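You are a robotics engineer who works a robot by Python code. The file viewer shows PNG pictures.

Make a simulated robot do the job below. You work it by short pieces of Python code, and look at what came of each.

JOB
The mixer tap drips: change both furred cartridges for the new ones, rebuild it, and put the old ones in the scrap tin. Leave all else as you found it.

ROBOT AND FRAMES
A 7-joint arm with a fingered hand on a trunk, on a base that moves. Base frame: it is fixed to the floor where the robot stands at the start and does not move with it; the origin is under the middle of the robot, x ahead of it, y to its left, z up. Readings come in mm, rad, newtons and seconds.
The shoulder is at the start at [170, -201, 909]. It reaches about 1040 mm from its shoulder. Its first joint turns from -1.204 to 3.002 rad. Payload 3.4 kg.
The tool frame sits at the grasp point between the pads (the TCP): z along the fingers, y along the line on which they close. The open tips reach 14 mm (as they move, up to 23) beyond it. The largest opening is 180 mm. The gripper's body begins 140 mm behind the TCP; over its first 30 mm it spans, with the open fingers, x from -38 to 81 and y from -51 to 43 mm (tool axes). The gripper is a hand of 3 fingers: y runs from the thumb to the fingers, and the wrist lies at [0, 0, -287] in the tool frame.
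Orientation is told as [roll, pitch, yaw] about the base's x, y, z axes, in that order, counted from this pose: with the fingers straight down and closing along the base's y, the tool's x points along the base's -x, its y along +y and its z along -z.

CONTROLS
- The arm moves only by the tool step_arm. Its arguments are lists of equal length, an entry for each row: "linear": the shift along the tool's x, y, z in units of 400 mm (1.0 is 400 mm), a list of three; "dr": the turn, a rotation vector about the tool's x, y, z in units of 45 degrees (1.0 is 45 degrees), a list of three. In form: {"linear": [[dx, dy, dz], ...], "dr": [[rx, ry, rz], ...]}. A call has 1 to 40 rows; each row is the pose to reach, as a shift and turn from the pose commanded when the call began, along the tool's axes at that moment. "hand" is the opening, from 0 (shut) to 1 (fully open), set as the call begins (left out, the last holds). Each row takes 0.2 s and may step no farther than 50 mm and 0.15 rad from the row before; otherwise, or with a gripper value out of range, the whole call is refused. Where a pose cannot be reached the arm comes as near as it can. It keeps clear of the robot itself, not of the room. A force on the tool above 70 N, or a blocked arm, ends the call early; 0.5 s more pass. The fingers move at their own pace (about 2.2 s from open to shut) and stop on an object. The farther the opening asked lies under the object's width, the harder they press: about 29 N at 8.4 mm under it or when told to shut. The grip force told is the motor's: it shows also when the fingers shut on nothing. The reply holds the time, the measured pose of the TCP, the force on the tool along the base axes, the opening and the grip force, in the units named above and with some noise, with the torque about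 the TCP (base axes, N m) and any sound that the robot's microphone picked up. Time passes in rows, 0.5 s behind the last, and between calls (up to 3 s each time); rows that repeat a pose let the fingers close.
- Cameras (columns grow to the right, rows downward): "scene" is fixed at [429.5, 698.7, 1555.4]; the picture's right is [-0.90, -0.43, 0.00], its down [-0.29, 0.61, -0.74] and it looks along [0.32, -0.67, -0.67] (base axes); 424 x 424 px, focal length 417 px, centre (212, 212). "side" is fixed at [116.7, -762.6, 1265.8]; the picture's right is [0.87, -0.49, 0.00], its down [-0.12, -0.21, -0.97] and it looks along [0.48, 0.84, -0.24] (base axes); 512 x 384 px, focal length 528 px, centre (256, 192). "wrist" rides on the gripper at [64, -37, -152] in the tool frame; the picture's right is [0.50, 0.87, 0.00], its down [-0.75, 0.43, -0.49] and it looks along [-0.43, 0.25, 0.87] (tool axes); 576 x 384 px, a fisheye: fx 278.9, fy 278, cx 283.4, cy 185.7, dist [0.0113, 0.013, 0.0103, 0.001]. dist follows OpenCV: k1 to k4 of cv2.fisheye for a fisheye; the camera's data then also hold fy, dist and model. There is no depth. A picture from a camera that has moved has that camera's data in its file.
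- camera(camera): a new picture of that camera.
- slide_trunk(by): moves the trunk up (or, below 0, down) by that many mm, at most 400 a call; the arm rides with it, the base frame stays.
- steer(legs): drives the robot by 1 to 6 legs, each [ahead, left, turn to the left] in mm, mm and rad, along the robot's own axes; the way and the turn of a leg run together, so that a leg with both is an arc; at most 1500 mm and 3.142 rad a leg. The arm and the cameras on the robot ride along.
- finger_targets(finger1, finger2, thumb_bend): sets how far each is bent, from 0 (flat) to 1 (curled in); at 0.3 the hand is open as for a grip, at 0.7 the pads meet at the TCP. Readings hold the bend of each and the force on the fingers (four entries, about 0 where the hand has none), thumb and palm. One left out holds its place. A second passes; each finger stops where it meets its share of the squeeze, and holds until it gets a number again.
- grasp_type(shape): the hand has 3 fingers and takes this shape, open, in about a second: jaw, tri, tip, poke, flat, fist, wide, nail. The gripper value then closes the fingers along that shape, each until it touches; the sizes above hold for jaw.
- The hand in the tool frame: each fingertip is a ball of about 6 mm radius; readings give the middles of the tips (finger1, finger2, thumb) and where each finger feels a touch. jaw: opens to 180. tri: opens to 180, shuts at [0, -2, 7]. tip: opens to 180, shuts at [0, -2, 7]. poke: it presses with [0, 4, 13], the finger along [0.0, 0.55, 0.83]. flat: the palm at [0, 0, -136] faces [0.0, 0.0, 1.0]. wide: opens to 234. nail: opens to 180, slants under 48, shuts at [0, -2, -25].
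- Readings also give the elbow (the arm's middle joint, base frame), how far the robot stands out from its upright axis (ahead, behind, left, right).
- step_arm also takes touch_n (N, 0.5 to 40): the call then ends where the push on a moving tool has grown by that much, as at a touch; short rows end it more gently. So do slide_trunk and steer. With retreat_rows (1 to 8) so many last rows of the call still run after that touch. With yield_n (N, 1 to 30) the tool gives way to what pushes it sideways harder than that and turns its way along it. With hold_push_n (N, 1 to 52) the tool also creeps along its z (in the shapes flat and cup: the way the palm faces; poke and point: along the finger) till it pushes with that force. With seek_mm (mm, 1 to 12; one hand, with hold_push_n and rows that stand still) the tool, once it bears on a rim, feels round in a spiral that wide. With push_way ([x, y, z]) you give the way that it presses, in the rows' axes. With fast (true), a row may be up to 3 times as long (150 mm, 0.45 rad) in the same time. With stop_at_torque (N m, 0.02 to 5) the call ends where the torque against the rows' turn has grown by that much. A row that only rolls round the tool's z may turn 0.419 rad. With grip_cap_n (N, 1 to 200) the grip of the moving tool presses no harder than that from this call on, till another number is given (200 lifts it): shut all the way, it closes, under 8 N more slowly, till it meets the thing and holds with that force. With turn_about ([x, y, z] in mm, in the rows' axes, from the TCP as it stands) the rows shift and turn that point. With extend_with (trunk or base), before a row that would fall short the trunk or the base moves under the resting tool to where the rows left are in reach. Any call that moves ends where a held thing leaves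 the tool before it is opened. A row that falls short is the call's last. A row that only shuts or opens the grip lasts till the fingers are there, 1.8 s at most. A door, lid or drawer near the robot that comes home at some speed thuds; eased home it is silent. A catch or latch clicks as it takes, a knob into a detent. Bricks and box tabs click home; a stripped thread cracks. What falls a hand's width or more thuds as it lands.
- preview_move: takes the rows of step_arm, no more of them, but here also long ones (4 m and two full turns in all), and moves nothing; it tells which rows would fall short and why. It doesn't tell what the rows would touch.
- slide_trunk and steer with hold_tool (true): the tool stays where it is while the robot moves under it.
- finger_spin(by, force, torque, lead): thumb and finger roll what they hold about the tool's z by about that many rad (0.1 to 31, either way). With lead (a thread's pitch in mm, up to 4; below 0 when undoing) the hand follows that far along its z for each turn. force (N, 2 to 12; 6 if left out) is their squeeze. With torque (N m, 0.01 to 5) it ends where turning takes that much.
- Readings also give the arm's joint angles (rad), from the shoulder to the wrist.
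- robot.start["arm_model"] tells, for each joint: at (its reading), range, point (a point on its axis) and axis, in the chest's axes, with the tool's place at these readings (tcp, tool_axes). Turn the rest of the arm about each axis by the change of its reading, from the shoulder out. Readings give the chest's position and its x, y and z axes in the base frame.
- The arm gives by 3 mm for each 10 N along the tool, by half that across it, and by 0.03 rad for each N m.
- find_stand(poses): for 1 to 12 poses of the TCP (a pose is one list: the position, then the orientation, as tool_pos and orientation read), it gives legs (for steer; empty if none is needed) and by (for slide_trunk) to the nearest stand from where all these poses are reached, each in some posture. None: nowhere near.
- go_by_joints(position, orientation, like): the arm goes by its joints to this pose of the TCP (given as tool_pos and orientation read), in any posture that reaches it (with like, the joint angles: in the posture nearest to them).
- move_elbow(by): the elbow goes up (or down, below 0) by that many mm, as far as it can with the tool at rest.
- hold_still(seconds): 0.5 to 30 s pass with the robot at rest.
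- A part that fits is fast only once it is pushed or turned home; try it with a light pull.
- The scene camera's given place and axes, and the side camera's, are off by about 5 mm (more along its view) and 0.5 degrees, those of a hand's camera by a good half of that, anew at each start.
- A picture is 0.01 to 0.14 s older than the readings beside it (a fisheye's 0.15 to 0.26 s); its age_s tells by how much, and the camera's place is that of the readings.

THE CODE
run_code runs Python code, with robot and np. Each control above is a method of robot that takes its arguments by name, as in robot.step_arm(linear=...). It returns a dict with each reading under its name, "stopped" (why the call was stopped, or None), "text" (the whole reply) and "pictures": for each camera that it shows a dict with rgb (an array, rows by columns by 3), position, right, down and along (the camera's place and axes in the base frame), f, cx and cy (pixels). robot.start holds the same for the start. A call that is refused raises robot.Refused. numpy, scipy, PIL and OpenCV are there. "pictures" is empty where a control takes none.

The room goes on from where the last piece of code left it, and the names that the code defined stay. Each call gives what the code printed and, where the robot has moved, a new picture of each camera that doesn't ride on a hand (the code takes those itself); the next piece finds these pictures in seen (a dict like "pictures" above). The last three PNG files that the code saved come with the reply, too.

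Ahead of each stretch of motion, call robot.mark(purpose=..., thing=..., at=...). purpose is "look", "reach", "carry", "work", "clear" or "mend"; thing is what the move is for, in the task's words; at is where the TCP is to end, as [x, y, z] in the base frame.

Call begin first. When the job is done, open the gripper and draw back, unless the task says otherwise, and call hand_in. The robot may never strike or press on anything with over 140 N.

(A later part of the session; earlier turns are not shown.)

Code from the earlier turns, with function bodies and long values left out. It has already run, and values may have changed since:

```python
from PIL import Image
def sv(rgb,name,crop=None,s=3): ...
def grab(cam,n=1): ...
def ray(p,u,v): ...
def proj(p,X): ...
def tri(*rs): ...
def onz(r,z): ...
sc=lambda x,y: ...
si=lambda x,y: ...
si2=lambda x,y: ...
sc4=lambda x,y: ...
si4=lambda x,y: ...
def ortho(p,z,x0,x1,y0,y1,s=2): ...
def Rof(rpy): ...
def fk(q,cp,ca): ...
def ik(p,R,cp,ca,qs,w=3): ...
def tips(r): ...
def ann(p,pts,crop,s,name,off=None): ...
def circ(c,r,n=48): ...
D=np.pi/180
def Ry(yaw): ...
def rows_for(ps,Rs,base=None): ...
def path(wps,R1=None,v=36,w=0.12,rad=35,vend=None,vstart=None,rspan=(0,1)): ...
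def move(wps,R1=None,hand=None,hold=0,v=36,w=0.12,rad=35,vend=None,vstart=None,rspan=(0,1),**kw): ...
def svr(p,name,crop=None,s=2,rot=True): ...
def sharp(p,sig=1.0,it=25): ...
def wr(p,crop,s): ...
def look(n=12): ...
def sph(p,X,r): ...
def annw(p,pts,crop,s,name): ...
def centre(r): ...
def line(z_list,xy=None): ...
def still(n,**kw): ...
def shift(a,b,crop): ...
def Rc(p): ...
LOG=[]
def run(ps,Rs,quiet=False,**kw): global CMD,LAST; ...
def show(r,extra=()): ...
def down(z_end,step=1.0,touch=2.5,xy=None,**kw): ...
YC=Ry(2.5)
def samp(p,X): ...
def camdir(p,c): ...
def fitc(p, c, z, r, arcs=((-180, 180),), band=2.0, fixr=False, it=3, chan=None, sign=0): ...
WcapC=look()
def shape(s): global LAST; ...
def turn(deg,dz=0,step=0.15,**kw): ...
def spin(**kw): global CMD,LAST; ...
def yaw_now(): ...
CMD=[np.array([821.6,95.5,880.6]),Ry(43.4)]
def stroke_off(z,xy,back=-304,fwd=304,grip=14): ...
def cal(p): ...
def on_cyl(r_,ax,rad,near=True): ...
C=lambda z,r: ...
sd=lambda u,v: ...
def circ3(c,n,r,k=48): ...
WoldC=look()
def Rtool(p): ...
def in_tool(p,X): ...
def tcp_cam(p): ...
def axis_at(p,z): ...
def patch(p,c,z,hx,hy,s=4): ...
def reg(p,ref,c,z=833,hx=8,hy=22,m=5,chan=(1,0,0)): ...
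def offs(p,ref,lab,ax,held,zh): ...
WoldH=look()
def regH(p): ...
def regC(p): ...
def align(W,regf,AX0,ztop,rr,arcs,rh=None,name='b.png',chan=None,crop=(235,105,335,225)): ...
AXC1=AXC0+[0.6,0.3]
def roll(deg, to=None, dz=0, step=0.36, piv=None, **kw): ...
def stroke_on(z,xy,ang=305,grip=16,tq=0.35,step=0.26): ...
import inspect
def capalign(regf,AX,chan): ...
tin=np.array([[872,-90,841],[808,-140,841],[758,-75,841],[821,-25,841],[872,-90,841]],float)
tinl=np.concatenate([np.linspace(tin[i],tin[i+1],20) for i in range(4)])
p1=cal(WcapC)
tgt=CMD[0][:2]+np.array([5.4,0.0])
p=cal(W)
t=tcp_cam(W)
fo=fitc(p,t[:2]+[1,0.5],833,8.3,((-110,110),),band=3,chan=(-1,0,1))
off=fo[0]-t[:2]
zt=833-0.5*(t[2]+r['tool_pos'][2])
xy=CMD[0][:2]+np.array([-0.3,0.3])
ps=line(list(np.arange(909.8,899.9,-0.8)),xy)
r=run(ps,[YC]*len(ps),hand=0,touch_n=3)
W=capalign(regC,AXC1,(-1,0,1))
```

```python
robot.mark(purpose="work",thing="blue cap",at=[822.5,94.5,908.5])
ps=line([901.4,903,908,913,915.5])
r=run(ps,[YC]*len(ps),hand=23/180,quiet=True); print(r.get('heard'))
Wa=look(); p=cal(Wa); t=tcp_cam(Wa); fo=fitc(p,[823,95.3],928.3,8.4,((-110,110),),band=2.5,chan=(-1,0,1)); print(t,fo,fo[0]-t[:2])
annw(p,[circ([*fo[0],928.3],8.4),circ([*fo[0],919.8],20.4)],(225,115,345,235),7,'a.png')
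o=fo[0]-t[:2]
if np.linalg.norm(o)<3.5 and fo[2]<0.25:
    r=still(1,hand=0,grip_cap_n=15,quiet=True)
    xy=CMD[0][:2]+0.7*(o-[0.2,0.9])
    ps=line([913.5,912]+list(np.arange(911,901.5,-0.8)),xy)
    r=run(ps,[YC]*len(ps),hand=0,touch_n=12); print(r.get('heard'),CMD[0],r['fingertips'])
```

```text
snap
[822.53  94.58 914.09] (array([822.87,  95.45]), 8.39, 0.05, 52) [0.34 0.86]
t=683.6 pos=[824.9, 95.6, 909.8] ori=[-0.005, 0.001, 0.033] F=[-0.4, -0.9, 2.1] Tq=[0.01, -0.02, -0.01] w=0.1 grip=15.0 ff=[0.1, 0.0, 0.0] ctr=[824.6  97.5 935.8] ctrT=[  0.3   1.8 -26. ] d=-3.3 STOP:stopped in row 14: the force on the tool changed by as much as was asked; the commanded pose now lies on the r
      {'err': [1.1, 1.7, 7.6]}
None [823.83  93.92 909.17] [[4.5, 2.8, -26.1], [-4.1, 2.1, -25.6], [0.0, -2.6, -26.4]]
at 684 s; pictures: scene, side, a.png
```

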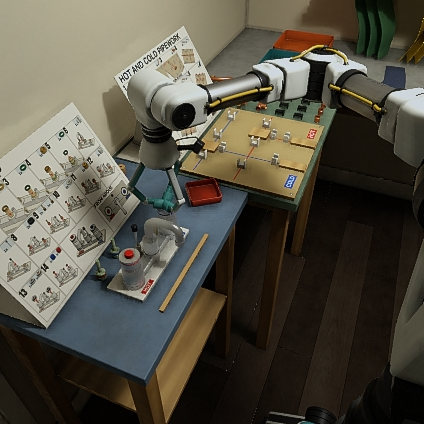

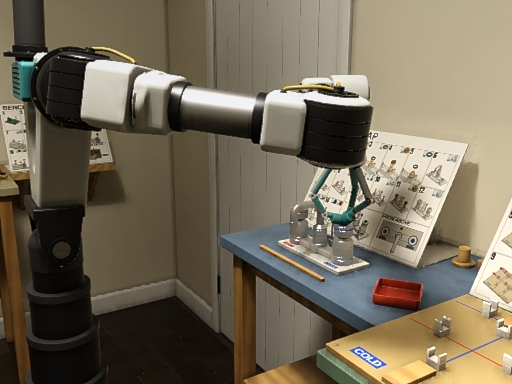

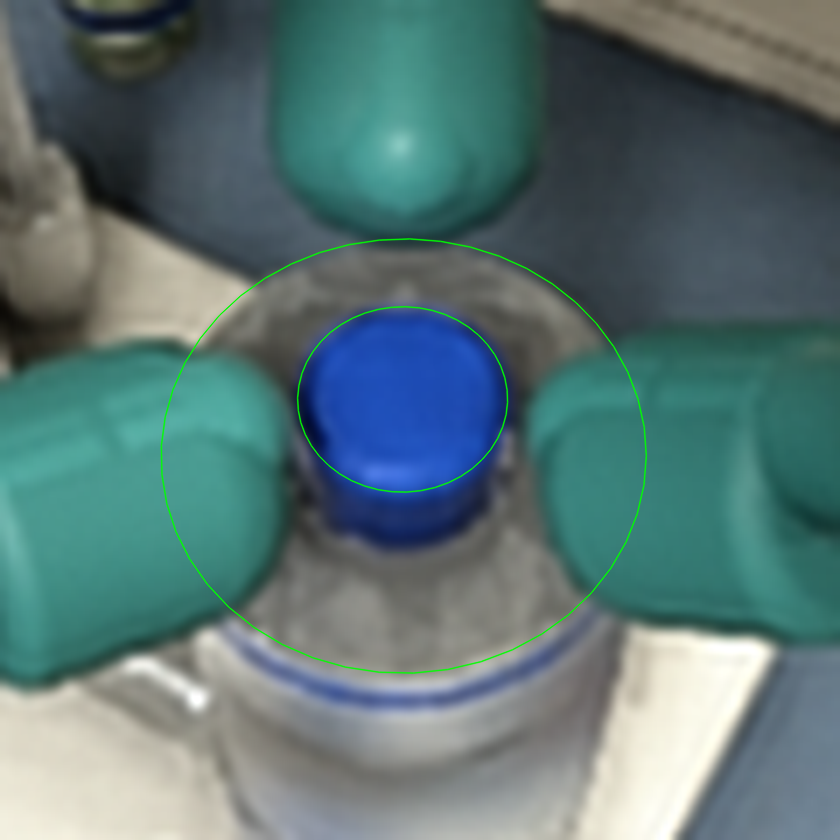

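```python
for q in LOG[-8:]: print(q['t'],q['tool_pos'],q['ft_force'],q['width'],q.get('heard'))
for q in LOG:
    x,y,z=q['tool_pos']
    if x>875 and 130<y<300: print(q['t'],q['shape'],q['tool_pos'],q['orientation'][2],q['ft_force'],q['width'],q['grip_force'],(q['stopped'] or '')[:20])
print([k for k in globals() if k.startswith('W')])
p=grab('scene',8); im=Image.fromarray(np.clip(p['rgb'],0,255).astype(np.uint8)).crop((60,170,250,340)).resize((1140,1020),Image.LANCZOS); im.save('a.png')
```

```text
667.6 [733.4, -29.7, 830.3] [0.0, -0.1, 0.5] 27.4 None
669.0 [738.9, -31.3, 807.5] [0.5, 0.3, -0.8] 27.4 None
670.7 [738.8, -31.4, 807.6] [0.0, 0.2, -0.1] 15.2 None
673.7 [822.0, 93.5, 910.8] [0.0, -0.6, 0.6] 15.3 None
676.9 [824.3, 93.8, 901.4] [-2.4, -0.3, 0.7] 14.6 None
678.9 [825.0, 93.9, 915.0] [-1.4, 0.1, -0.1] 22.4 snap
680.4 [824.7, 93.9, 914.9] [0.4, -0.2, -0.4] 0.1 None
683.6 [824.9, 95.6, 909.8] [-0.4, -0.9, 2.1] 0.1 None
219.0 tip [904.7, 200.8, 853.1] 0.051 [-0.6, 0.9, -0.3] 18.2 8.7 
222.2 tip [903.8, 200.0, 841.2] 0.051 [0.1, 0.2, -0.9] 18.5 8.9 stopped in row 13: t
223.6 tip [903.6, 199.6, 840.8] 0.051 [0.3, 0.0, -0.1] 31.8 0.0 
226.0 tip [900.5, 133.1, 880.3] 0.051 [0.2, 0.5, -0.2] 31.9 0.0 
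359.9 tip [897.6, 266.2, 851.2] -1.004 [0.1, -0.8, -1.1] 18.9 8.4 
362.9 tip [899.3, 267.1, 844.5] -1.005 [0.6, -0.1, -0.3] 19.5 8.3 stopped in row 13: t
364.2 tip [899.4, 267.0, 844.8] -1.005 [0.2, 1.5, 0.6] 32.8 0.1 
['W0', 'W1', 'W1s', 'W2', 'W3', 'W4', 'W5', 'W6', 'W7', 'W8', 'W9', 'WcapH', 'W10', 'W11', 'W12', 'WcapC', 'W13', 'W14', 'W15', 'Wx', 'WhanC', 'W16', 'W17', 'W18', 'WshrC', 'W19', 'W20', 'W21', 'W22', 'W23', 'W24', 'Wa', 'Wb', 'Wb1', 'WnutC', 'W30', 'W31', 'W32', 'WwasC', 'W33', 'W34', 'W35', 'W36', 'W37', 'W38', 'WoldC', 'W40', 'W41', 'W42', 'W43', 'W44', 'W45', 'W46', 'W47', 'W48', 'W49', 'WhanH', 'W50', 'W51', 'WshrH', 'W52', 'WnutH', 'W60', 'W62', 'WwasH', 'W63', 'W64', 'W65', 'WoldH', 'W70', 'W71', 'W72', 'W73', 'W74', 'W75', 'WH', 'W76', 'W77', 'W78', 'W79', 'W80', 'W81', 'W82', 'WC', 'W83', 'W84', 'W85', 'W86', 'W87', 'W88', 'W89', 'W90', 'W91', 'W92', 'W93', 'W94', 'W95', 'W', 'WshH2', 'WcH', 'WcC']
at 684 s; pictures: a.png
```

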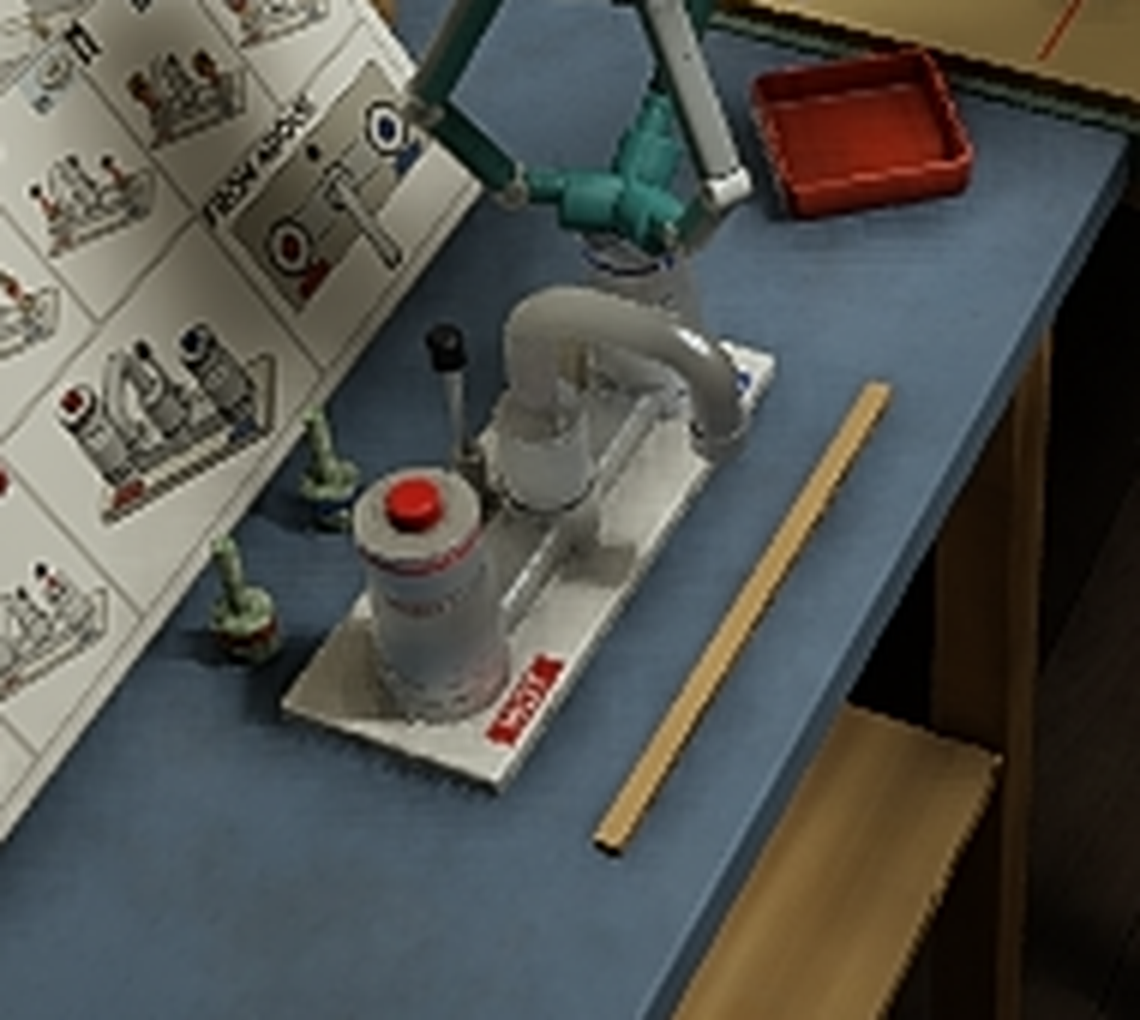

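```python
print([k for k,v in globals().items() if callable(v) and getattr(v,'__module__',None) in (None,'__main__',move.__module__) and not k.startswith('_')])
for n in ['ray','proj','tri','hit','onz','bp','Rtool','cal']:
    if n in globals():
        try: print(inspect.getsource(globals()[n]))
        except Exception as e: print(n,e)
svr(WoldH,'a.png',None,2,rot=False); svr(WoldC,'b.png',None,2,rot=False)
p=grab('side',8); Image.fromarray(np.clip(p['rgb'],0,255).astype(np.uint8)).crop((270,110,490,320)).resize((1100,1050),Image.LANCZOS).save('c.png')
```

```text
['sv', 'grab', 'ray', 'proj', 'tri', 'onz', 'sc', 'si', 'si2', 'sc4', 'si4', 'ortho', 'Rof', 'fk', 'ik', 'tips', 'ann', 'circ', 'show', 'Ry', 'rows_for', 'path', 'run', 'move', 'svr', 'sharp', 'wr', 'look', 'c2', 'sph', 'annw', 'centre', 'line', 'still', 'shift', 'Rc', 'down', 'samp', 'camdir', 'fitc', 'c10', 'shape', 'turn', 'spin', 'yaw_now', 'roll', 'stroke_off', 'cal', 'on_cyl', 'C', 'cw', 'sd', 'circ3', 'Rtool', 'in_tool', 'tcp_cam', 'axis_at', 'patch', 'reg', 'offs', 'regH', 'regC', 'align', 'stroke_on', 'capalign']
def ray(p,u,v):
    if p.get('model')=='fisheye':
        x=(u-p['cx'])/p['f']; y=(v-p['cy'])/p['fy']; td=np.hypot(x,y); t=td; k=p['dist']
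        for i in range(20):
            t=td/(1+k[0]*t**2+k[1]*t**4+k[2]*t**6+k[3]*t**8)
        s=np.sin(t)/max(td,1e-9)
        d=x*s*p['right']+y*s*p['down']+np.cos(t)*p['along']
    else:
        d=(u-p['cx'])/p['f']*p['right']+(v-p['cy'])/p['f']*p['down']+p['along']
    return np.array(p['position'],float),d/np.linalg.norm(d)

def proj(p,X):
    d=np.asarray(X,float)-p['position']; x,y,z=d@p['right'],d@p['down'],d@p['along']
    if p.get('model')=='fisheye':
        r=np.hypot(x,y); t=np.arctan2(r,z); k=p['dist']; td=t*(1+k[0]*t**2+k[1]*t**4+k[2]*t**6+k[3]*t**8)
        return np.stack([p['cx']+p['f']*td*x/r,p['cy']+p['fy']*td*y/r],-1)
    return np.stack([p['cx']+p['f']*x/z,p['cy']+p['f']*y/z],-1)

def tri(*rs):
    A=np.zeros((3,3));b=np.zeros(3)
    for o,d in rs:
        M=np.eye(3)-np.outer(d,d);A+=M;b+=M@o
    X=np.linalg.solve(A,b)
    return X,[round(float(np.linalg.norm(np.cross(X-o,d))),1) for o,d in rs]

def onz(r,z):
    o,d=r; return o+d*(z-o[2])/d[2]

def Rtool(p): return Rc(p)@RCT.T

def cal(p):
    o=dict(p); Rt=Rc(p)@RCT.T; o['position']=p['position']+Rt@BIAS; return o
at 684 s; pictures: a.png, b.png, c.png
```

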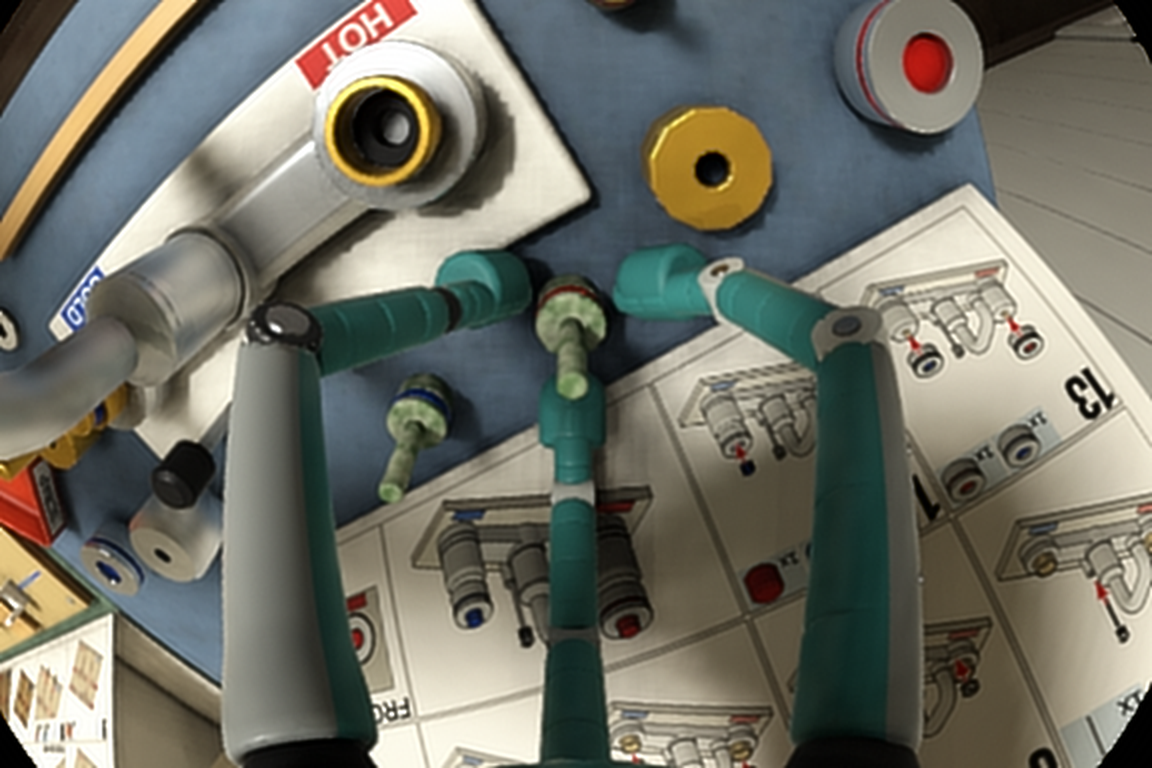

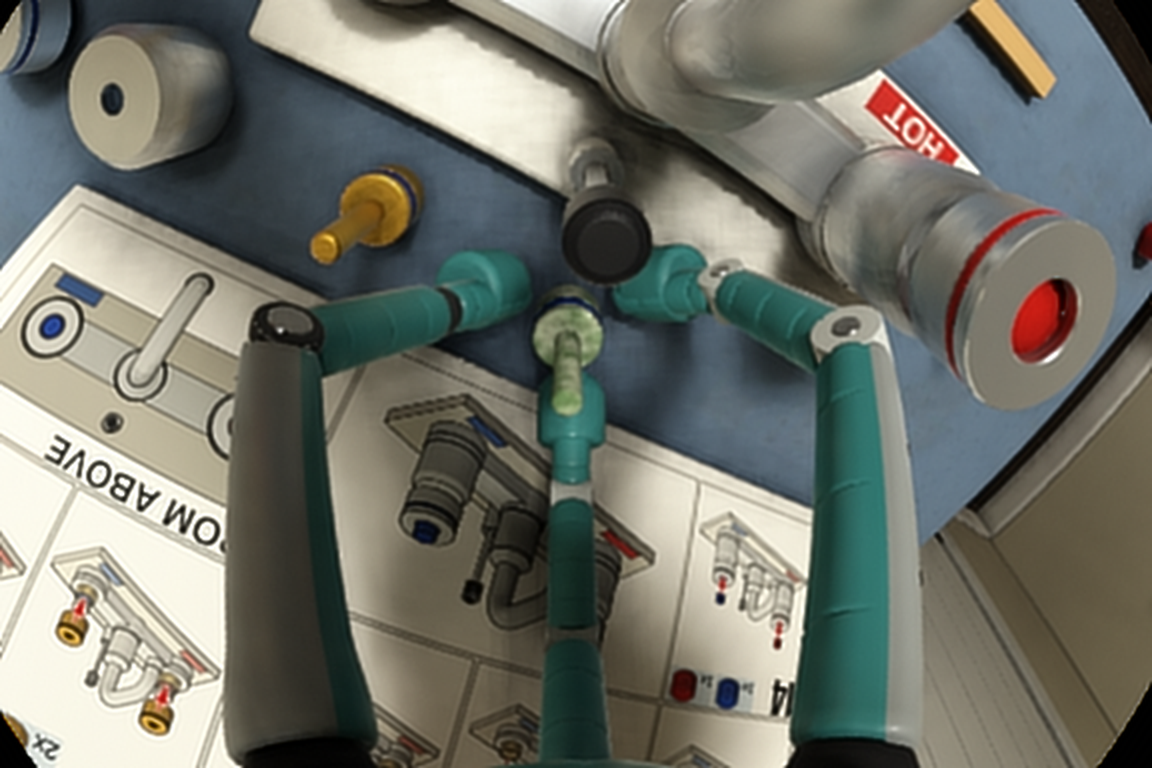

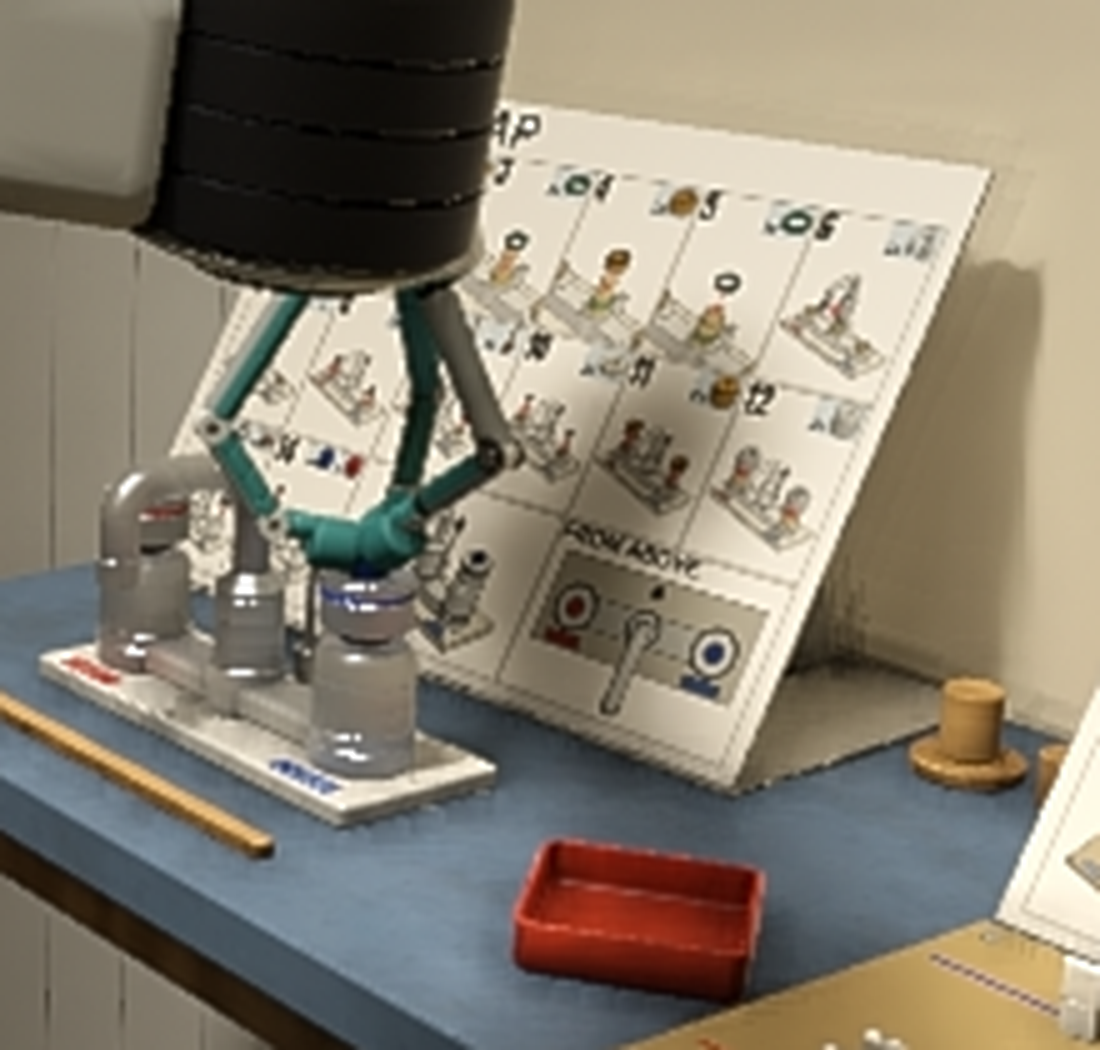

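```python
pH=cal(WoldH); pC=cal(WoldC); tH=tcp_cam(WoldH); Rt=Rtool(WoldH)
def fing(u,v,ang,side):
    o,d=ray(pH,u/2,v/2); o=Rt.T@(o-tH); d=Rt.T@d
    e=np.array([np.cos(ang*D),np.sin(ang*D),0]); n=np.array([-e[1],e[0],0]); n=n*np.sign(n@o)
    s=(side-o@n)/(d@n); X=o+s*d; return round(X@e,1),round(-X[2],1)
print('thumb',[fing(u,v,-90,7) for u,v in[(455,305),(288,325),(300,745)]])
print('f1',[fing(u,v,30,7) for u,v in[(720,272),(846,327),(855,745)]])
print('thumb outer',[fing(u,v,-90,0) for u,v in[(250,330),(225,550),(225,740)]],'f1 outer',[fing(u,v,30,0) for u,v in[(885,335),(920,550),(920,740)]])
# board: same printed points in two wrist pictures
prs=[((628,625),(606,0),None)]
B=[]
for a,b in [((526,635),(472,590)),((471,615),(425,532)),((763,582),(683,686))]:
    X,e=tri(ray(pH,a[0]/2,a[1]/2),ray(pC,b[0]/2,b[1]/2)); print(X,e); B.append(X)
e1=onz(ray(pH,968/2,185/2),822); e2=onz(ray(pC,77/2,186/2),822); print(e1,e2)
ps_=grab('side',2); top=ray(ps_,270+992/5,110+170/5); bot=onz(ray(ps_,270+735/5,110+790/5),822); print(bot)
u=(e1-e2)/np.linalg.norm(e1-e2); s=((e2-top[0])@u)/(top[1]@u); T=top[0]+s*top[1]; print('top',T)
nb=np.cross(u,T-e2); nb/=np.linalg.norm(nb); nb*=-np.sign(nb[0]); print(nb,[round((X-e2)@nb,1) for X in B])
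for nm,pp,uv in (('H',pH,(572,382)),('C',pC,(568,400)),('CinH',pH,(392,490))): print(nm,onz(ray(pp,uv[0]/2,uv[1]/2),877))
print('knob',tri(ray(pH,180/2,487/2),ray(pC,608/2,243/2)))
```

```text
thumb [(np.float64(35.3), np.float64(35.6)), (np.float64(60.4), np.float64(72.8)), (np.float64(33.7), np.float64(134.5))]
f1 [(np.float64(45.4), np.float64(26.2)), (np.float64(58.3), np.float64(71.2)), (np.float64(33.0), np.float64(134.8))]
thumb outer [(np.float64(68.2), np.float64(69.7)), (np.float64(49.7), np.float64(113.0)), (np.float64(40.6), np.float64(134.7))] f1 outer [(np.float64(65.8), np.float64(69.3)), (np.float64(48.7), np.float64(112.8)), (np.float64(39.2), np.float64(134.8))]
[972.73 210.61 888.58] [0.8, 0.8]
[967.08 190.56 878.45] [0.1, 0.1]
[970.31 291.31 899.99] [0.4, 0.4]
[920.61 420.43 822.  ] [957.66   8.58 822.  ]
[971.99  15.38 822.  ]
top [1112.22   22.49 1088.39]
[-0.86 -0.08  0.5 ] [np.float64(4.9), np.float64(6.2), np.float64(6.5)]
H [897.35 267.47 877.  ]
C [904.1  201.11 877.  ]
CinH [905.92 202.85 877.  ]
knob (array([859.56, 178.71, 912.4 ]), [1.3, 1.3])
at 684 s; pictures: none, as the robot has not moved
```

```python
robot.mark(purpose="clear",thing="blue cap",at=[826,98,1000])
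r=move([[823.8,94,960],[826,98,1000]],YC,hand=0,vstart=8,quiet=True); print(r.get('heard'))
Y1=Ry(8); n=np.array([904.3,200.6])
robot.mark(purpose="reach",thing="old cold cartridge",at=[float(n[0]),float(n[1]),842.5])
shape('tip')
r=move([[n[0],n[1],1000],[n[0],n[1],897]],Y1,hand=30/180,v=20,vend=8,rad=35,rspan=(0,0.5))
W=look(); p=cal(W); t=tcp_cam(W)
fo=fitc(p,[904.5,201.5],841,9.7,((-130,-30),(30,130)),band=3); print(t,fo,fo[0]-t[:2],CMD[0],r['elbow'])
annw(p,[circ([*fo[0],841],fo[1]),circ([*fo[0],877],3.5),circ([*t[:2],841],1)],(215,70,355,210),6,'a.png')
```

```text
None
t=689.2 pos=[903.4, 199.8, 898.2] ori=[-0.003, 0.004, 0.128] F=[0.5, -0.6, 0.3] Tq=[0.03, 0.02, -0.02] w=30.5 grip=0.0 ff=[0.0, 0.0, 0.0] ctr=[903.9 199.3 891.5] ctrT=[-0.4 -0.6  6.7] d=30.3 STOP:
      {'err': [-0.9, -0.8, 1.2]}
[902.33 198.82 896.15] (array([904.81, 199.08]), 10.44, 0.17, 50) [2.47 0.26] [903.99 200.32 897.42] [646.9, -61.0, 1172.3]
at 689 s; pictures: scene, side, a.png
```

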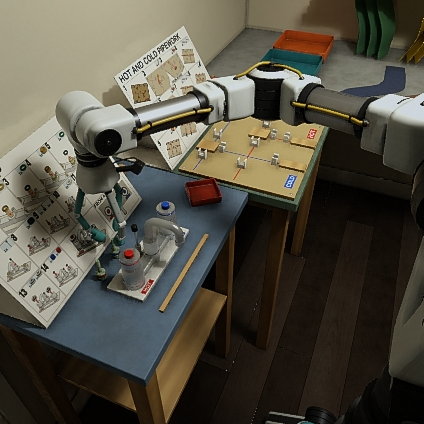

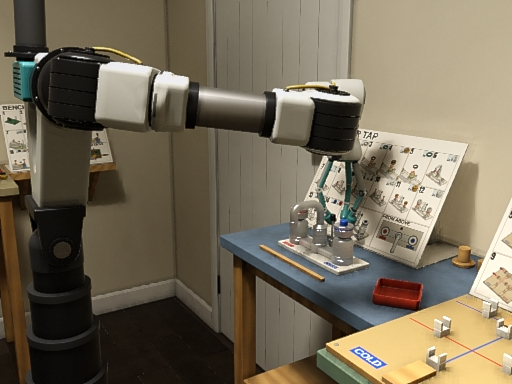

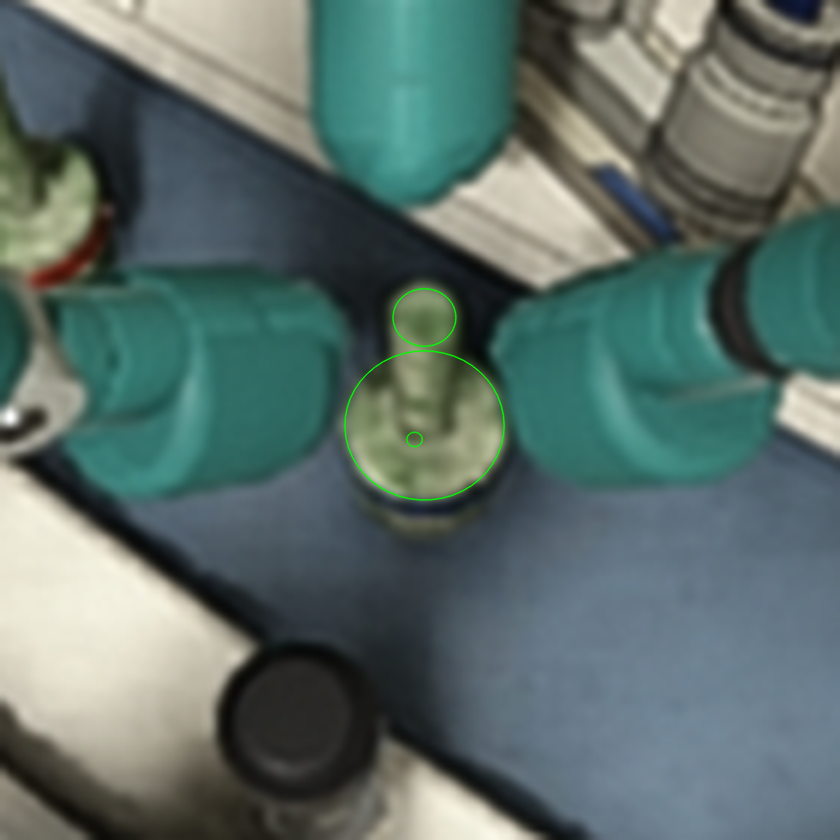

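```python
tgt=CMD[0][:2]+np.array([1.0,0.0])
r=move([[*tgt,888],[*tgt,843.0]],Y1,hand=30/180,v=5,vend=3,rad=4,touch_n=4)
if r['stopped'] is None:
    r=still(3,hand=0,grip_cap_n=9)
W=look(); p=cal(W); t=tcp_cam(W)
fo=fitc(p,t[:2]+[1,0.5],841,10.2,((-130,-30),(30,130)),band=2.5); print(t,fo,fo[0]-t[:2],CMD[0],r['elbow'])
annw(p,[circ([*fo[0],841],fo[1]),circ([*fo[0],877],3.5),circ([*t[:2],841],1)],(215,90,355,230),6,'a.png')
```

```text
t=692.2 pos=[907.3, 200.0, 842.5] ori=[-0.003, 0.004, 0.128] F=[0.5, 1.1, 1.0] Tq=[-0.03, 0.07, 0.01] w=30.7 grip=0.1 ff=[0.0, 0.0, 0.0] ctr=[907.8 199.5 835.8] ctrT=[-0.4 -0.6  6.7] d=30.3 STOP:
      {'err': [2.3, -0.3, -0.5]}
t=693.6 pos=[907.4, 200.0, 842.4] ori=[-0.003, 0.004, 0.128] F=[0.16, -0.36, -0.06] Tq=[-0.02, -0.02, 0.02] w=18.0 grip=7.0 ff=[6.0, 5.0, 6.3] ctr=[905.9 200.3 835.2] ctrT=[1.4 0.5 7.2] d=18.1 STOP:
      {'touch': [[11.8, 6.4, 6.6], [-9.0, 5.1, 7.3], [0.4, -9.8, 6.9]], 'err': [1.6, -0.2, -0.4]}
[905.86 200.39 842.68] (array([905.26, 202.08]), 10.58, 0.1, 50) [-0.6   1.69] [906.36 200.14 842.68] [639.7, -55.4, 1142.7]
at 694 s; pictures: scene, side, a.png
```

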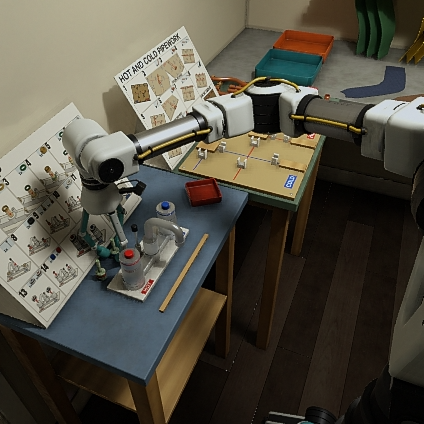

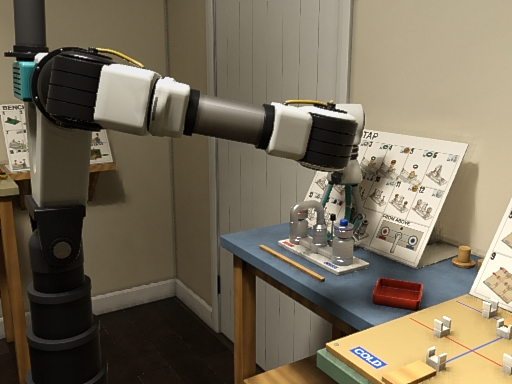

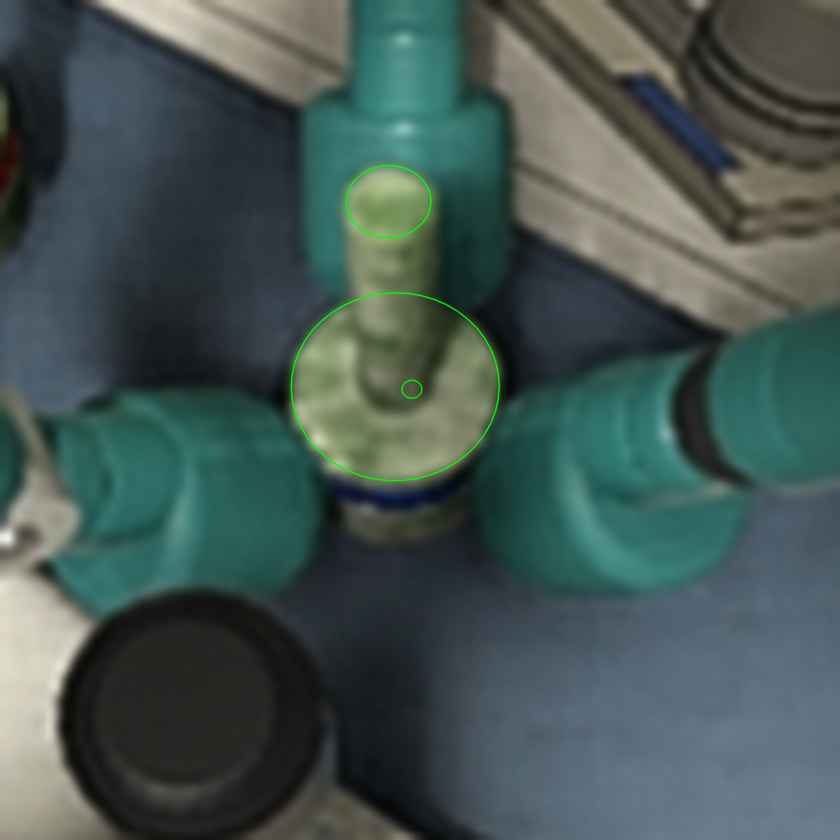

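```python
Y2=Ry(-6.5); n=np.array([814.5,-96.0])
robot.mark(purpose="carry",thing="old cold cartridge",at=[float(n[0]),float(n[1]),845])
c=CMD[0].copy()
r=move([[c[0]-1,c[1],978],[870,60,978],[n[0],n[1],940],[n[0],n[1],882]],Y2,hand=0,vstart=7,vend=8,v=32,rad=35,rspan=(0.45,0.8))
W=look(); p=cal(W); t=tcp_cam(W); print(t)
annw(p,[tinl,circ([*t[:2],823],10)],(170,30,400,240),4,'a.png'); svr(W,'b.png',(170,30,400,240),4,rot=False); Wt1=W
```

```text
t=697.7 pos=[812.4, -96.4, 882.4] ori=[-0.002, 0.001, -0.118] F=[-0.2, 0.1, -1.7] Tq=[-0.02, 0.04, 0.0] w=18.3 grip=8.9 ff=[8.8, 6.8, 8.9] ctr=[811.2 -96.6 875.8] ctrT=[ 1.2 -0.3  6.6] d=16.6 STOP:
      {'touch': [[11.0, 4.9, 7.4], [-7.7, 4.7, 6.0], [0.9, -10.3, 6.7]], 'err': [-2.1, -0.4, 0.4]}
[810.21 -96.47 881.33]
at 698 s; pictures: scene, side, a.png, b.png
```

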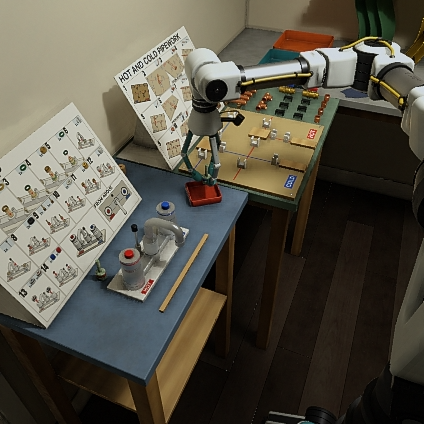

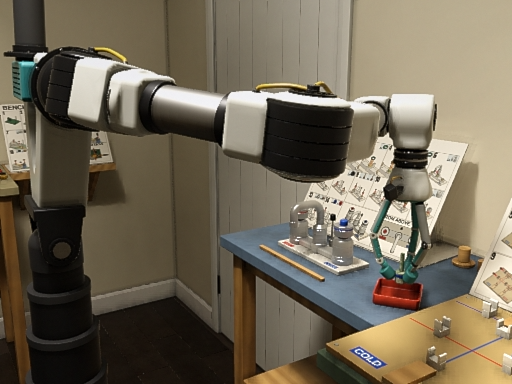

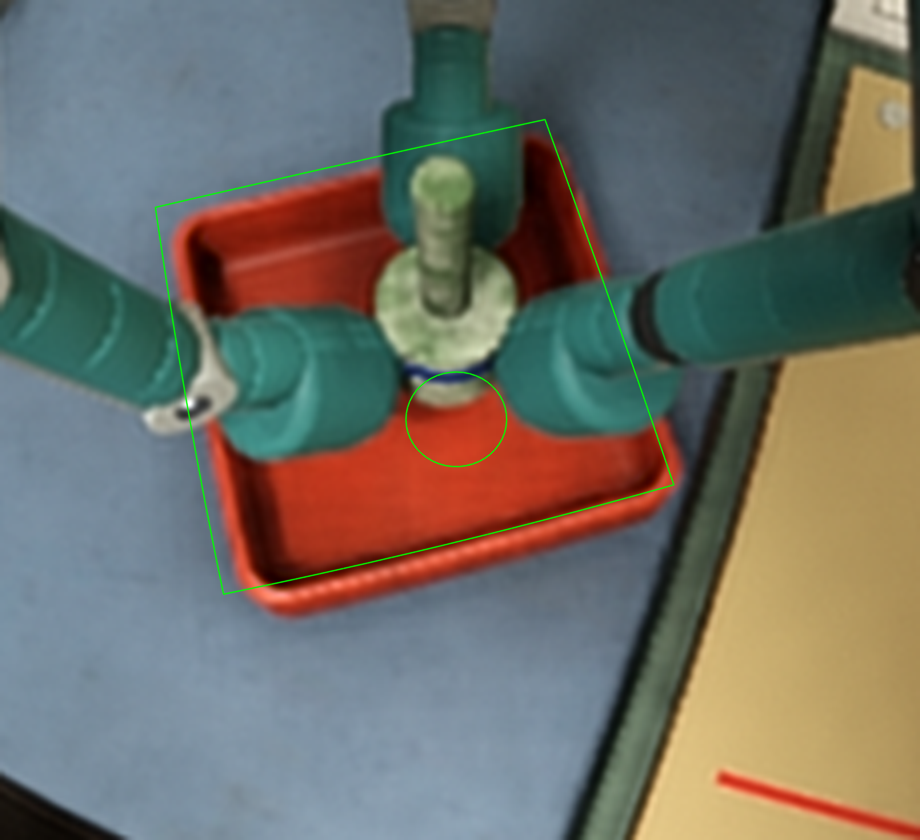

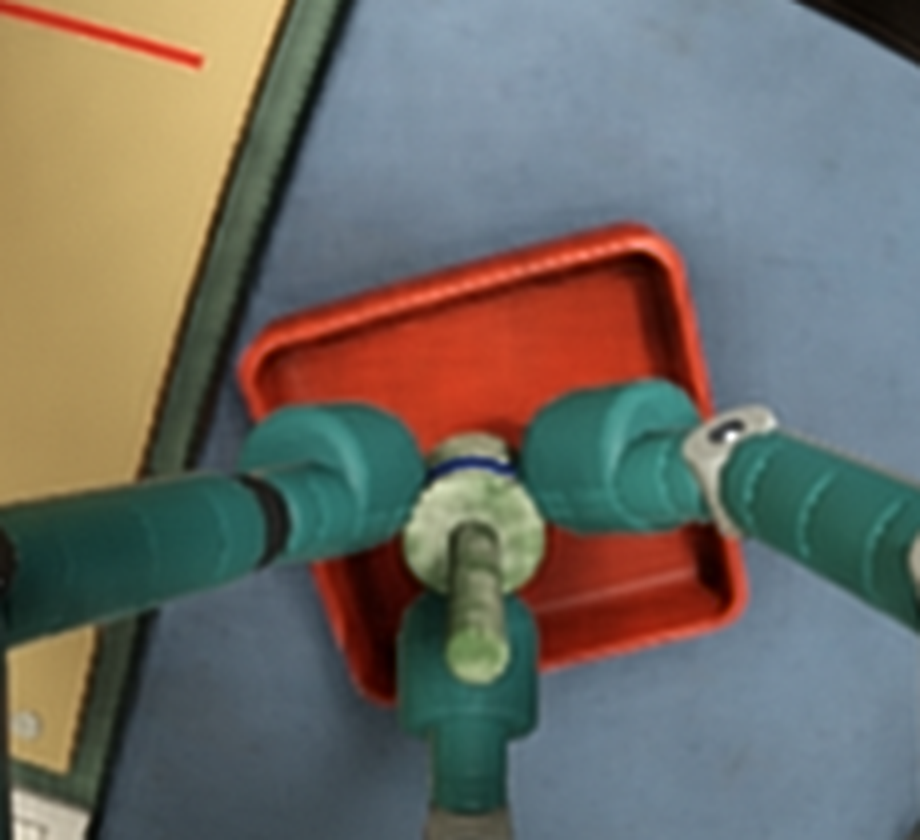

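```python
from scipy.spatial import ConvexHull
def P(u,v,z): return onz(ray(p,170+u/4,30+v/4),z)[:2]
for z in (841,845):
    print(z,[P(u,v,z).round(1) for u,v in[(668,240),(250,358),(372,705),(738,612)]])
print('floor',[P(u,v,823).round(1) for u,v in[(640,258),(285,355),(700,568)]])
IN=np.array([P(u,v,843) for u,v in[(668,240),(250,358),(372,705),(738,612)]]); print(IN,IN.mean(0),[np.linalg.norm(IN[i]-IN[i-1]).round(1) for i in range(4)])
def walld(X):
    c=IN.mean(0); o=[]
    for i in range(4):
        e=IN[i]-IN[i-1]; nn=np.array([-e[1],e[0]])/np.linalg.norm(e); nn*=np.sign(nn@(c-IN[i])); o.append(((X-IN[i])@nn).min())
    return min(o)
def pads(c,psi,op):
    o=[]
    for a,ro in((30,op/2+17),(150,op/2+17),(-90,op/2+15)):
        e=np.array([np.cos((a+psi)*D),np.sin((a+psi)*D)]); l=np.array([-e[1],e[0]])
        o+=[c+e*rr+l*w for rr,w in((ro,0),(ro-2,6),(ro-2,-6),(ro-7,10),(ro-7,-10),(op/2+7,10),(op/2+7,-10),(op/2+2,6),(op/2+2,-6))]
    return np.array(o)
best=[]
C0=IN.mean(0)
def cand(psis):
    o=[]
    for psi in psis:
        for dx in range(-24,25,2):
            for dy in range(-24,25,2):
                c=C0+[dx,dy]; w=walld(pads(c,psi,26))
                if w>0.5: o.append((w,psi,c))
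    return o
A=cand(range(-30,21,6)); Bc=cand(range(-80,11,6))
for w1,p1_,c1 in A:
    if np.linalg.norm(c1-C0)<8: continue
    for w2,p2_,c2 in Bc:
        if np.linalg.norm(c1-c2)<22: continue
        g=min(np.linalg.norm(pads(c2,p2_,26)-c1,axis=1).min()-10.5,np.linalg.norm(c1-c2)-21)
        best.append((min(w1,w2,g),w1,w2,g,p1_,c1,p2_,c2))
best.sort(key=lambda x:-x[0])
for b in best[:8]: print(b)
print(t,CMD[0])
```

```text
841 [array([759.5, -79.4]), array([ 808.5, -138.6]), array([869. , -91.3]), array([819.4, -31.9])]
845 [array([759.2, -80.4]), array([ 807.2, -138.3]), array([866.4, -92. ]), array([817.8, -33.8])]
floor [array([766.3, -78.4]), array([ 811.3, -133.5]), array([820.3, -36.3])]
[[ 759.34  -79.92]
 [ 807.88 -138.46]
 [ 867.73  -91.63]
 [ 818.62  -32.86]] [813.39 -85.72] [np.float64(75.7), np.float64(76.1), np.float64(76.0), np.float64(76.6)]
(np.float64(4.057134463661012), np.float64(4.057134463661012), np.float64(4.794141362359221), np.float64(4.18276166840594), -18, array([ 815.39, -101.72]), -62, array([815.39, -73.72]))
(np.float64(3.9796896926120695), np.float64(4.057134463661012), np.float64(3.9796896926120695), np.float64(4.1930001280039235), -18, array([ 815.39, -101.72]), -62, array([817.39, -73.72]))
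(np.float64(3.810176315221957), np.float64(4.12568671726934), np.float64(3.9950918091121816), np.float64(3.810176315221957), 6, array([805.39, -97.72]), -74, array([811.39, -71.72]))
(np.float64(3.810176315221957), np.float64(4.388795903361594), np.float64(4.053752000604188), np.float64(3.810176315221957), 6, array([807.39, -99.72]), -74, array([813.39, -73.72]))
(np.float64(3.7578419397644227), np.float64(4.612886022769343), np.float64(3.7578419397644227), np.float64(4.182761668405984), 6, array([799.39, -89.72]), -32, array([827.39, -89.72]))
(np.float64(3.7578419397644227), np.float64(3.824384992254471), np.float64(3.7578419397644227), np.float64(4.182761668405984), 12, array([799.39, -89.72]), -32, array([827.39, -89.72]))
(np.float64(3.7578419397644227), np.float64(4.361573914314366), np.float64(3.7578419397644227), np.float64(4.193000128003947), 12, array([799.39, -87.72]), -32, array([827.39, -89.72]))
(np.float64(3.742424689337542), np.float64(3.742424689337542), np.float64(3.7578419397644227), np.float64(4.193000128003947), 18, array([799.39, -87.72]), -32, array([827.39, -89.72]))
[810.21 -96.47 881.33] [813.76 -96.14 882.14]
at 698 s; pictures: none, as the robot has not moved
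```

```python
c1=np.array([814.2,-101.3]); psi=-15; print(walld(pads(c1,psi,26)))
tgt=CMD[0][:2]+(c1-t[:2])+[0.3,0]
Y3=Ry(psi)
r=move([[*tgt,868],[*tgt,853]],Y3,hand=0,v=9,vend=4,rad=6,rspan=(0,0.6),quiet=True)
r=down(841,step=1.0,touch=2.0,hand=0)
W=look(); p=cal(W); t=tcp_cam(W); print(t,CMD[0])
annw(p,[np.concatenate([np.linspace([*IN[i-1],843],[*IN[i],843],20) for i in range(4)]),circ([*t[:2],823],10)],(150,40,420,280),3.5,'a.png')
```

```text
3.902817910758426
t=701.9 pos=[817.1, -100.1, 846.0] ori=[-0.003, 0.006, -0.264] F=[-0.1, -0.6, 0.1] Tq=[0.01, -0.06, -0.04] w=19.5 grip=9.0 ff=[9.3, 6.9, 8.9] ctr=[815.3 -99.6 839.1] ctrT=[1.8 0.  6.9] d=17.3 STOP:stopped in row 12: the force on the tool changed by as much as was asked; the commanded pose now lies on the r
      {'touch': [[10.4, 5.2, 6.2], [-8.9, 5.2, 6.7], [1.0, -10.4, 7.8]], 'err': [-0.5, 0.6, 5.0]}
[ 815.15 -100.23  845.27] [ 817.65 -100.73  845.97]
at 702 s; pictures: scene, side, a.png
```

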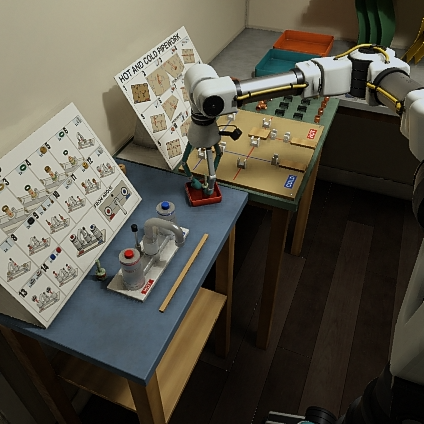

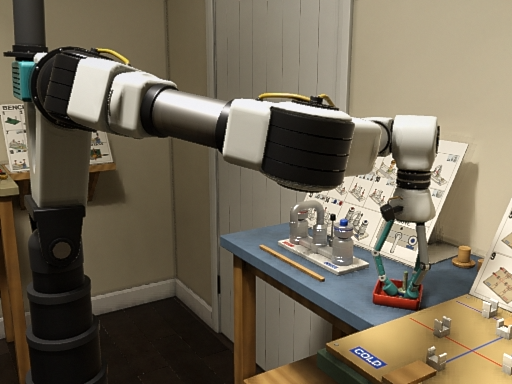

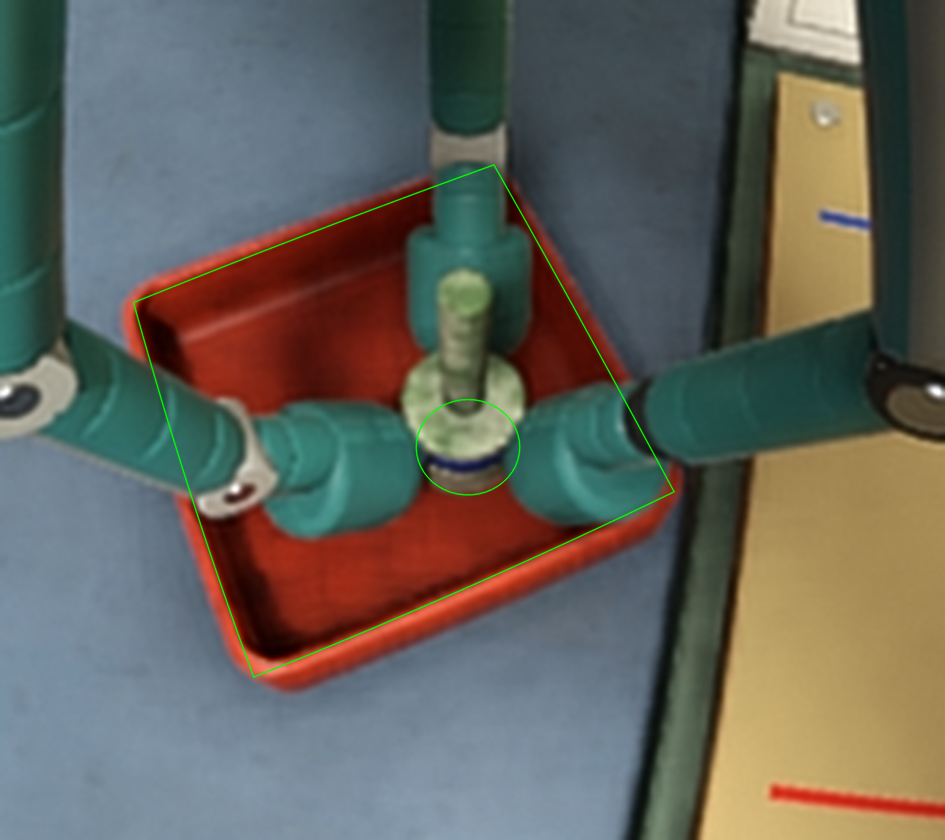

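```python
robot.mark(purpose="clear",thing="old cold cartridge",at=[817.5,-100.5,905])
r=still(2,hand=25/180)
c=CMD[0].copy()
r=move([[c[0]-0.8,c[1],905]],Y3,hand=25/180,vstart=5,v=22,quiet=True)
Wt2=look()
Y4=Ry(-50); n=np.array([896.5,266.5])
robot.mark(purpose="reach",thing="old hot cartridge",at=[float(n[0]),float(n[1]),843.5])
r=move([[c[0],c[1]+5,995],[885,150,1000],[n[0],n[1],1000],[n[0],n[1],897]],Y4,hand=30/180,vend=8,rad=35,rspan=(0.2,0.7))
W=look(); p=cal(W); t=tcp_cam(W)
fo=fitc(p,[898,267.5],841,10.4,((-130,-30),(30,130)),band=3); print(t,fo,fo[0]-t[:2],CMD[0],r['elbow'])
annw(p,[circ([*fo[0],841],fo[1]),circ([*fo[0],877],3.5),circ([*t[:2],841],1)],(215,70,355,210),6,'a.png')
svr(Wt2,'b.png',(170,10,400,240),4)
```

```text
t=702.9 pos=[816.8, -99.9, 845.8] ori=[-0.003, 0.004, -0.264] F=[-0.34, -0.09, 0.28] Tq=[0.01, 0.03, -0.04] w=23.4 grip=0.2 ff=[0.0, 0.0, 0.1] ctr=[816.2 -99.9 838.5] ctrT=[ 0.5 -0.1  7.3] d=21.2 STOP:
      {'err': [-0.8, 0.8, -0.2]}
t=708.5 pos=[899.2, 267.3, 893.3] ori=[-0.003, -0.004, -0.883] F=[-0.3, 0.0, -0.8] Tq=[-0.01, 0.02, 0.0] w=31.3 grip=0.0 ff=[0.0, 0.0, 0.0] ctr=[897.9 266.5 885.9] ctrT=[ 0.2 -1.5  7.4] d=30.2 STOP:
      {'err': [2.7, 0.8, -3.7]}
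[898.34 266.47 892.89] (array([897.55, 267.08]), 10.48, 0.12, 48) [-0.79  0.61] [897.45 266.78 895.7 ] [659.6, -14.3, 1170.7]
at 709 s; pictures: scene, side, a.png, b.png
```

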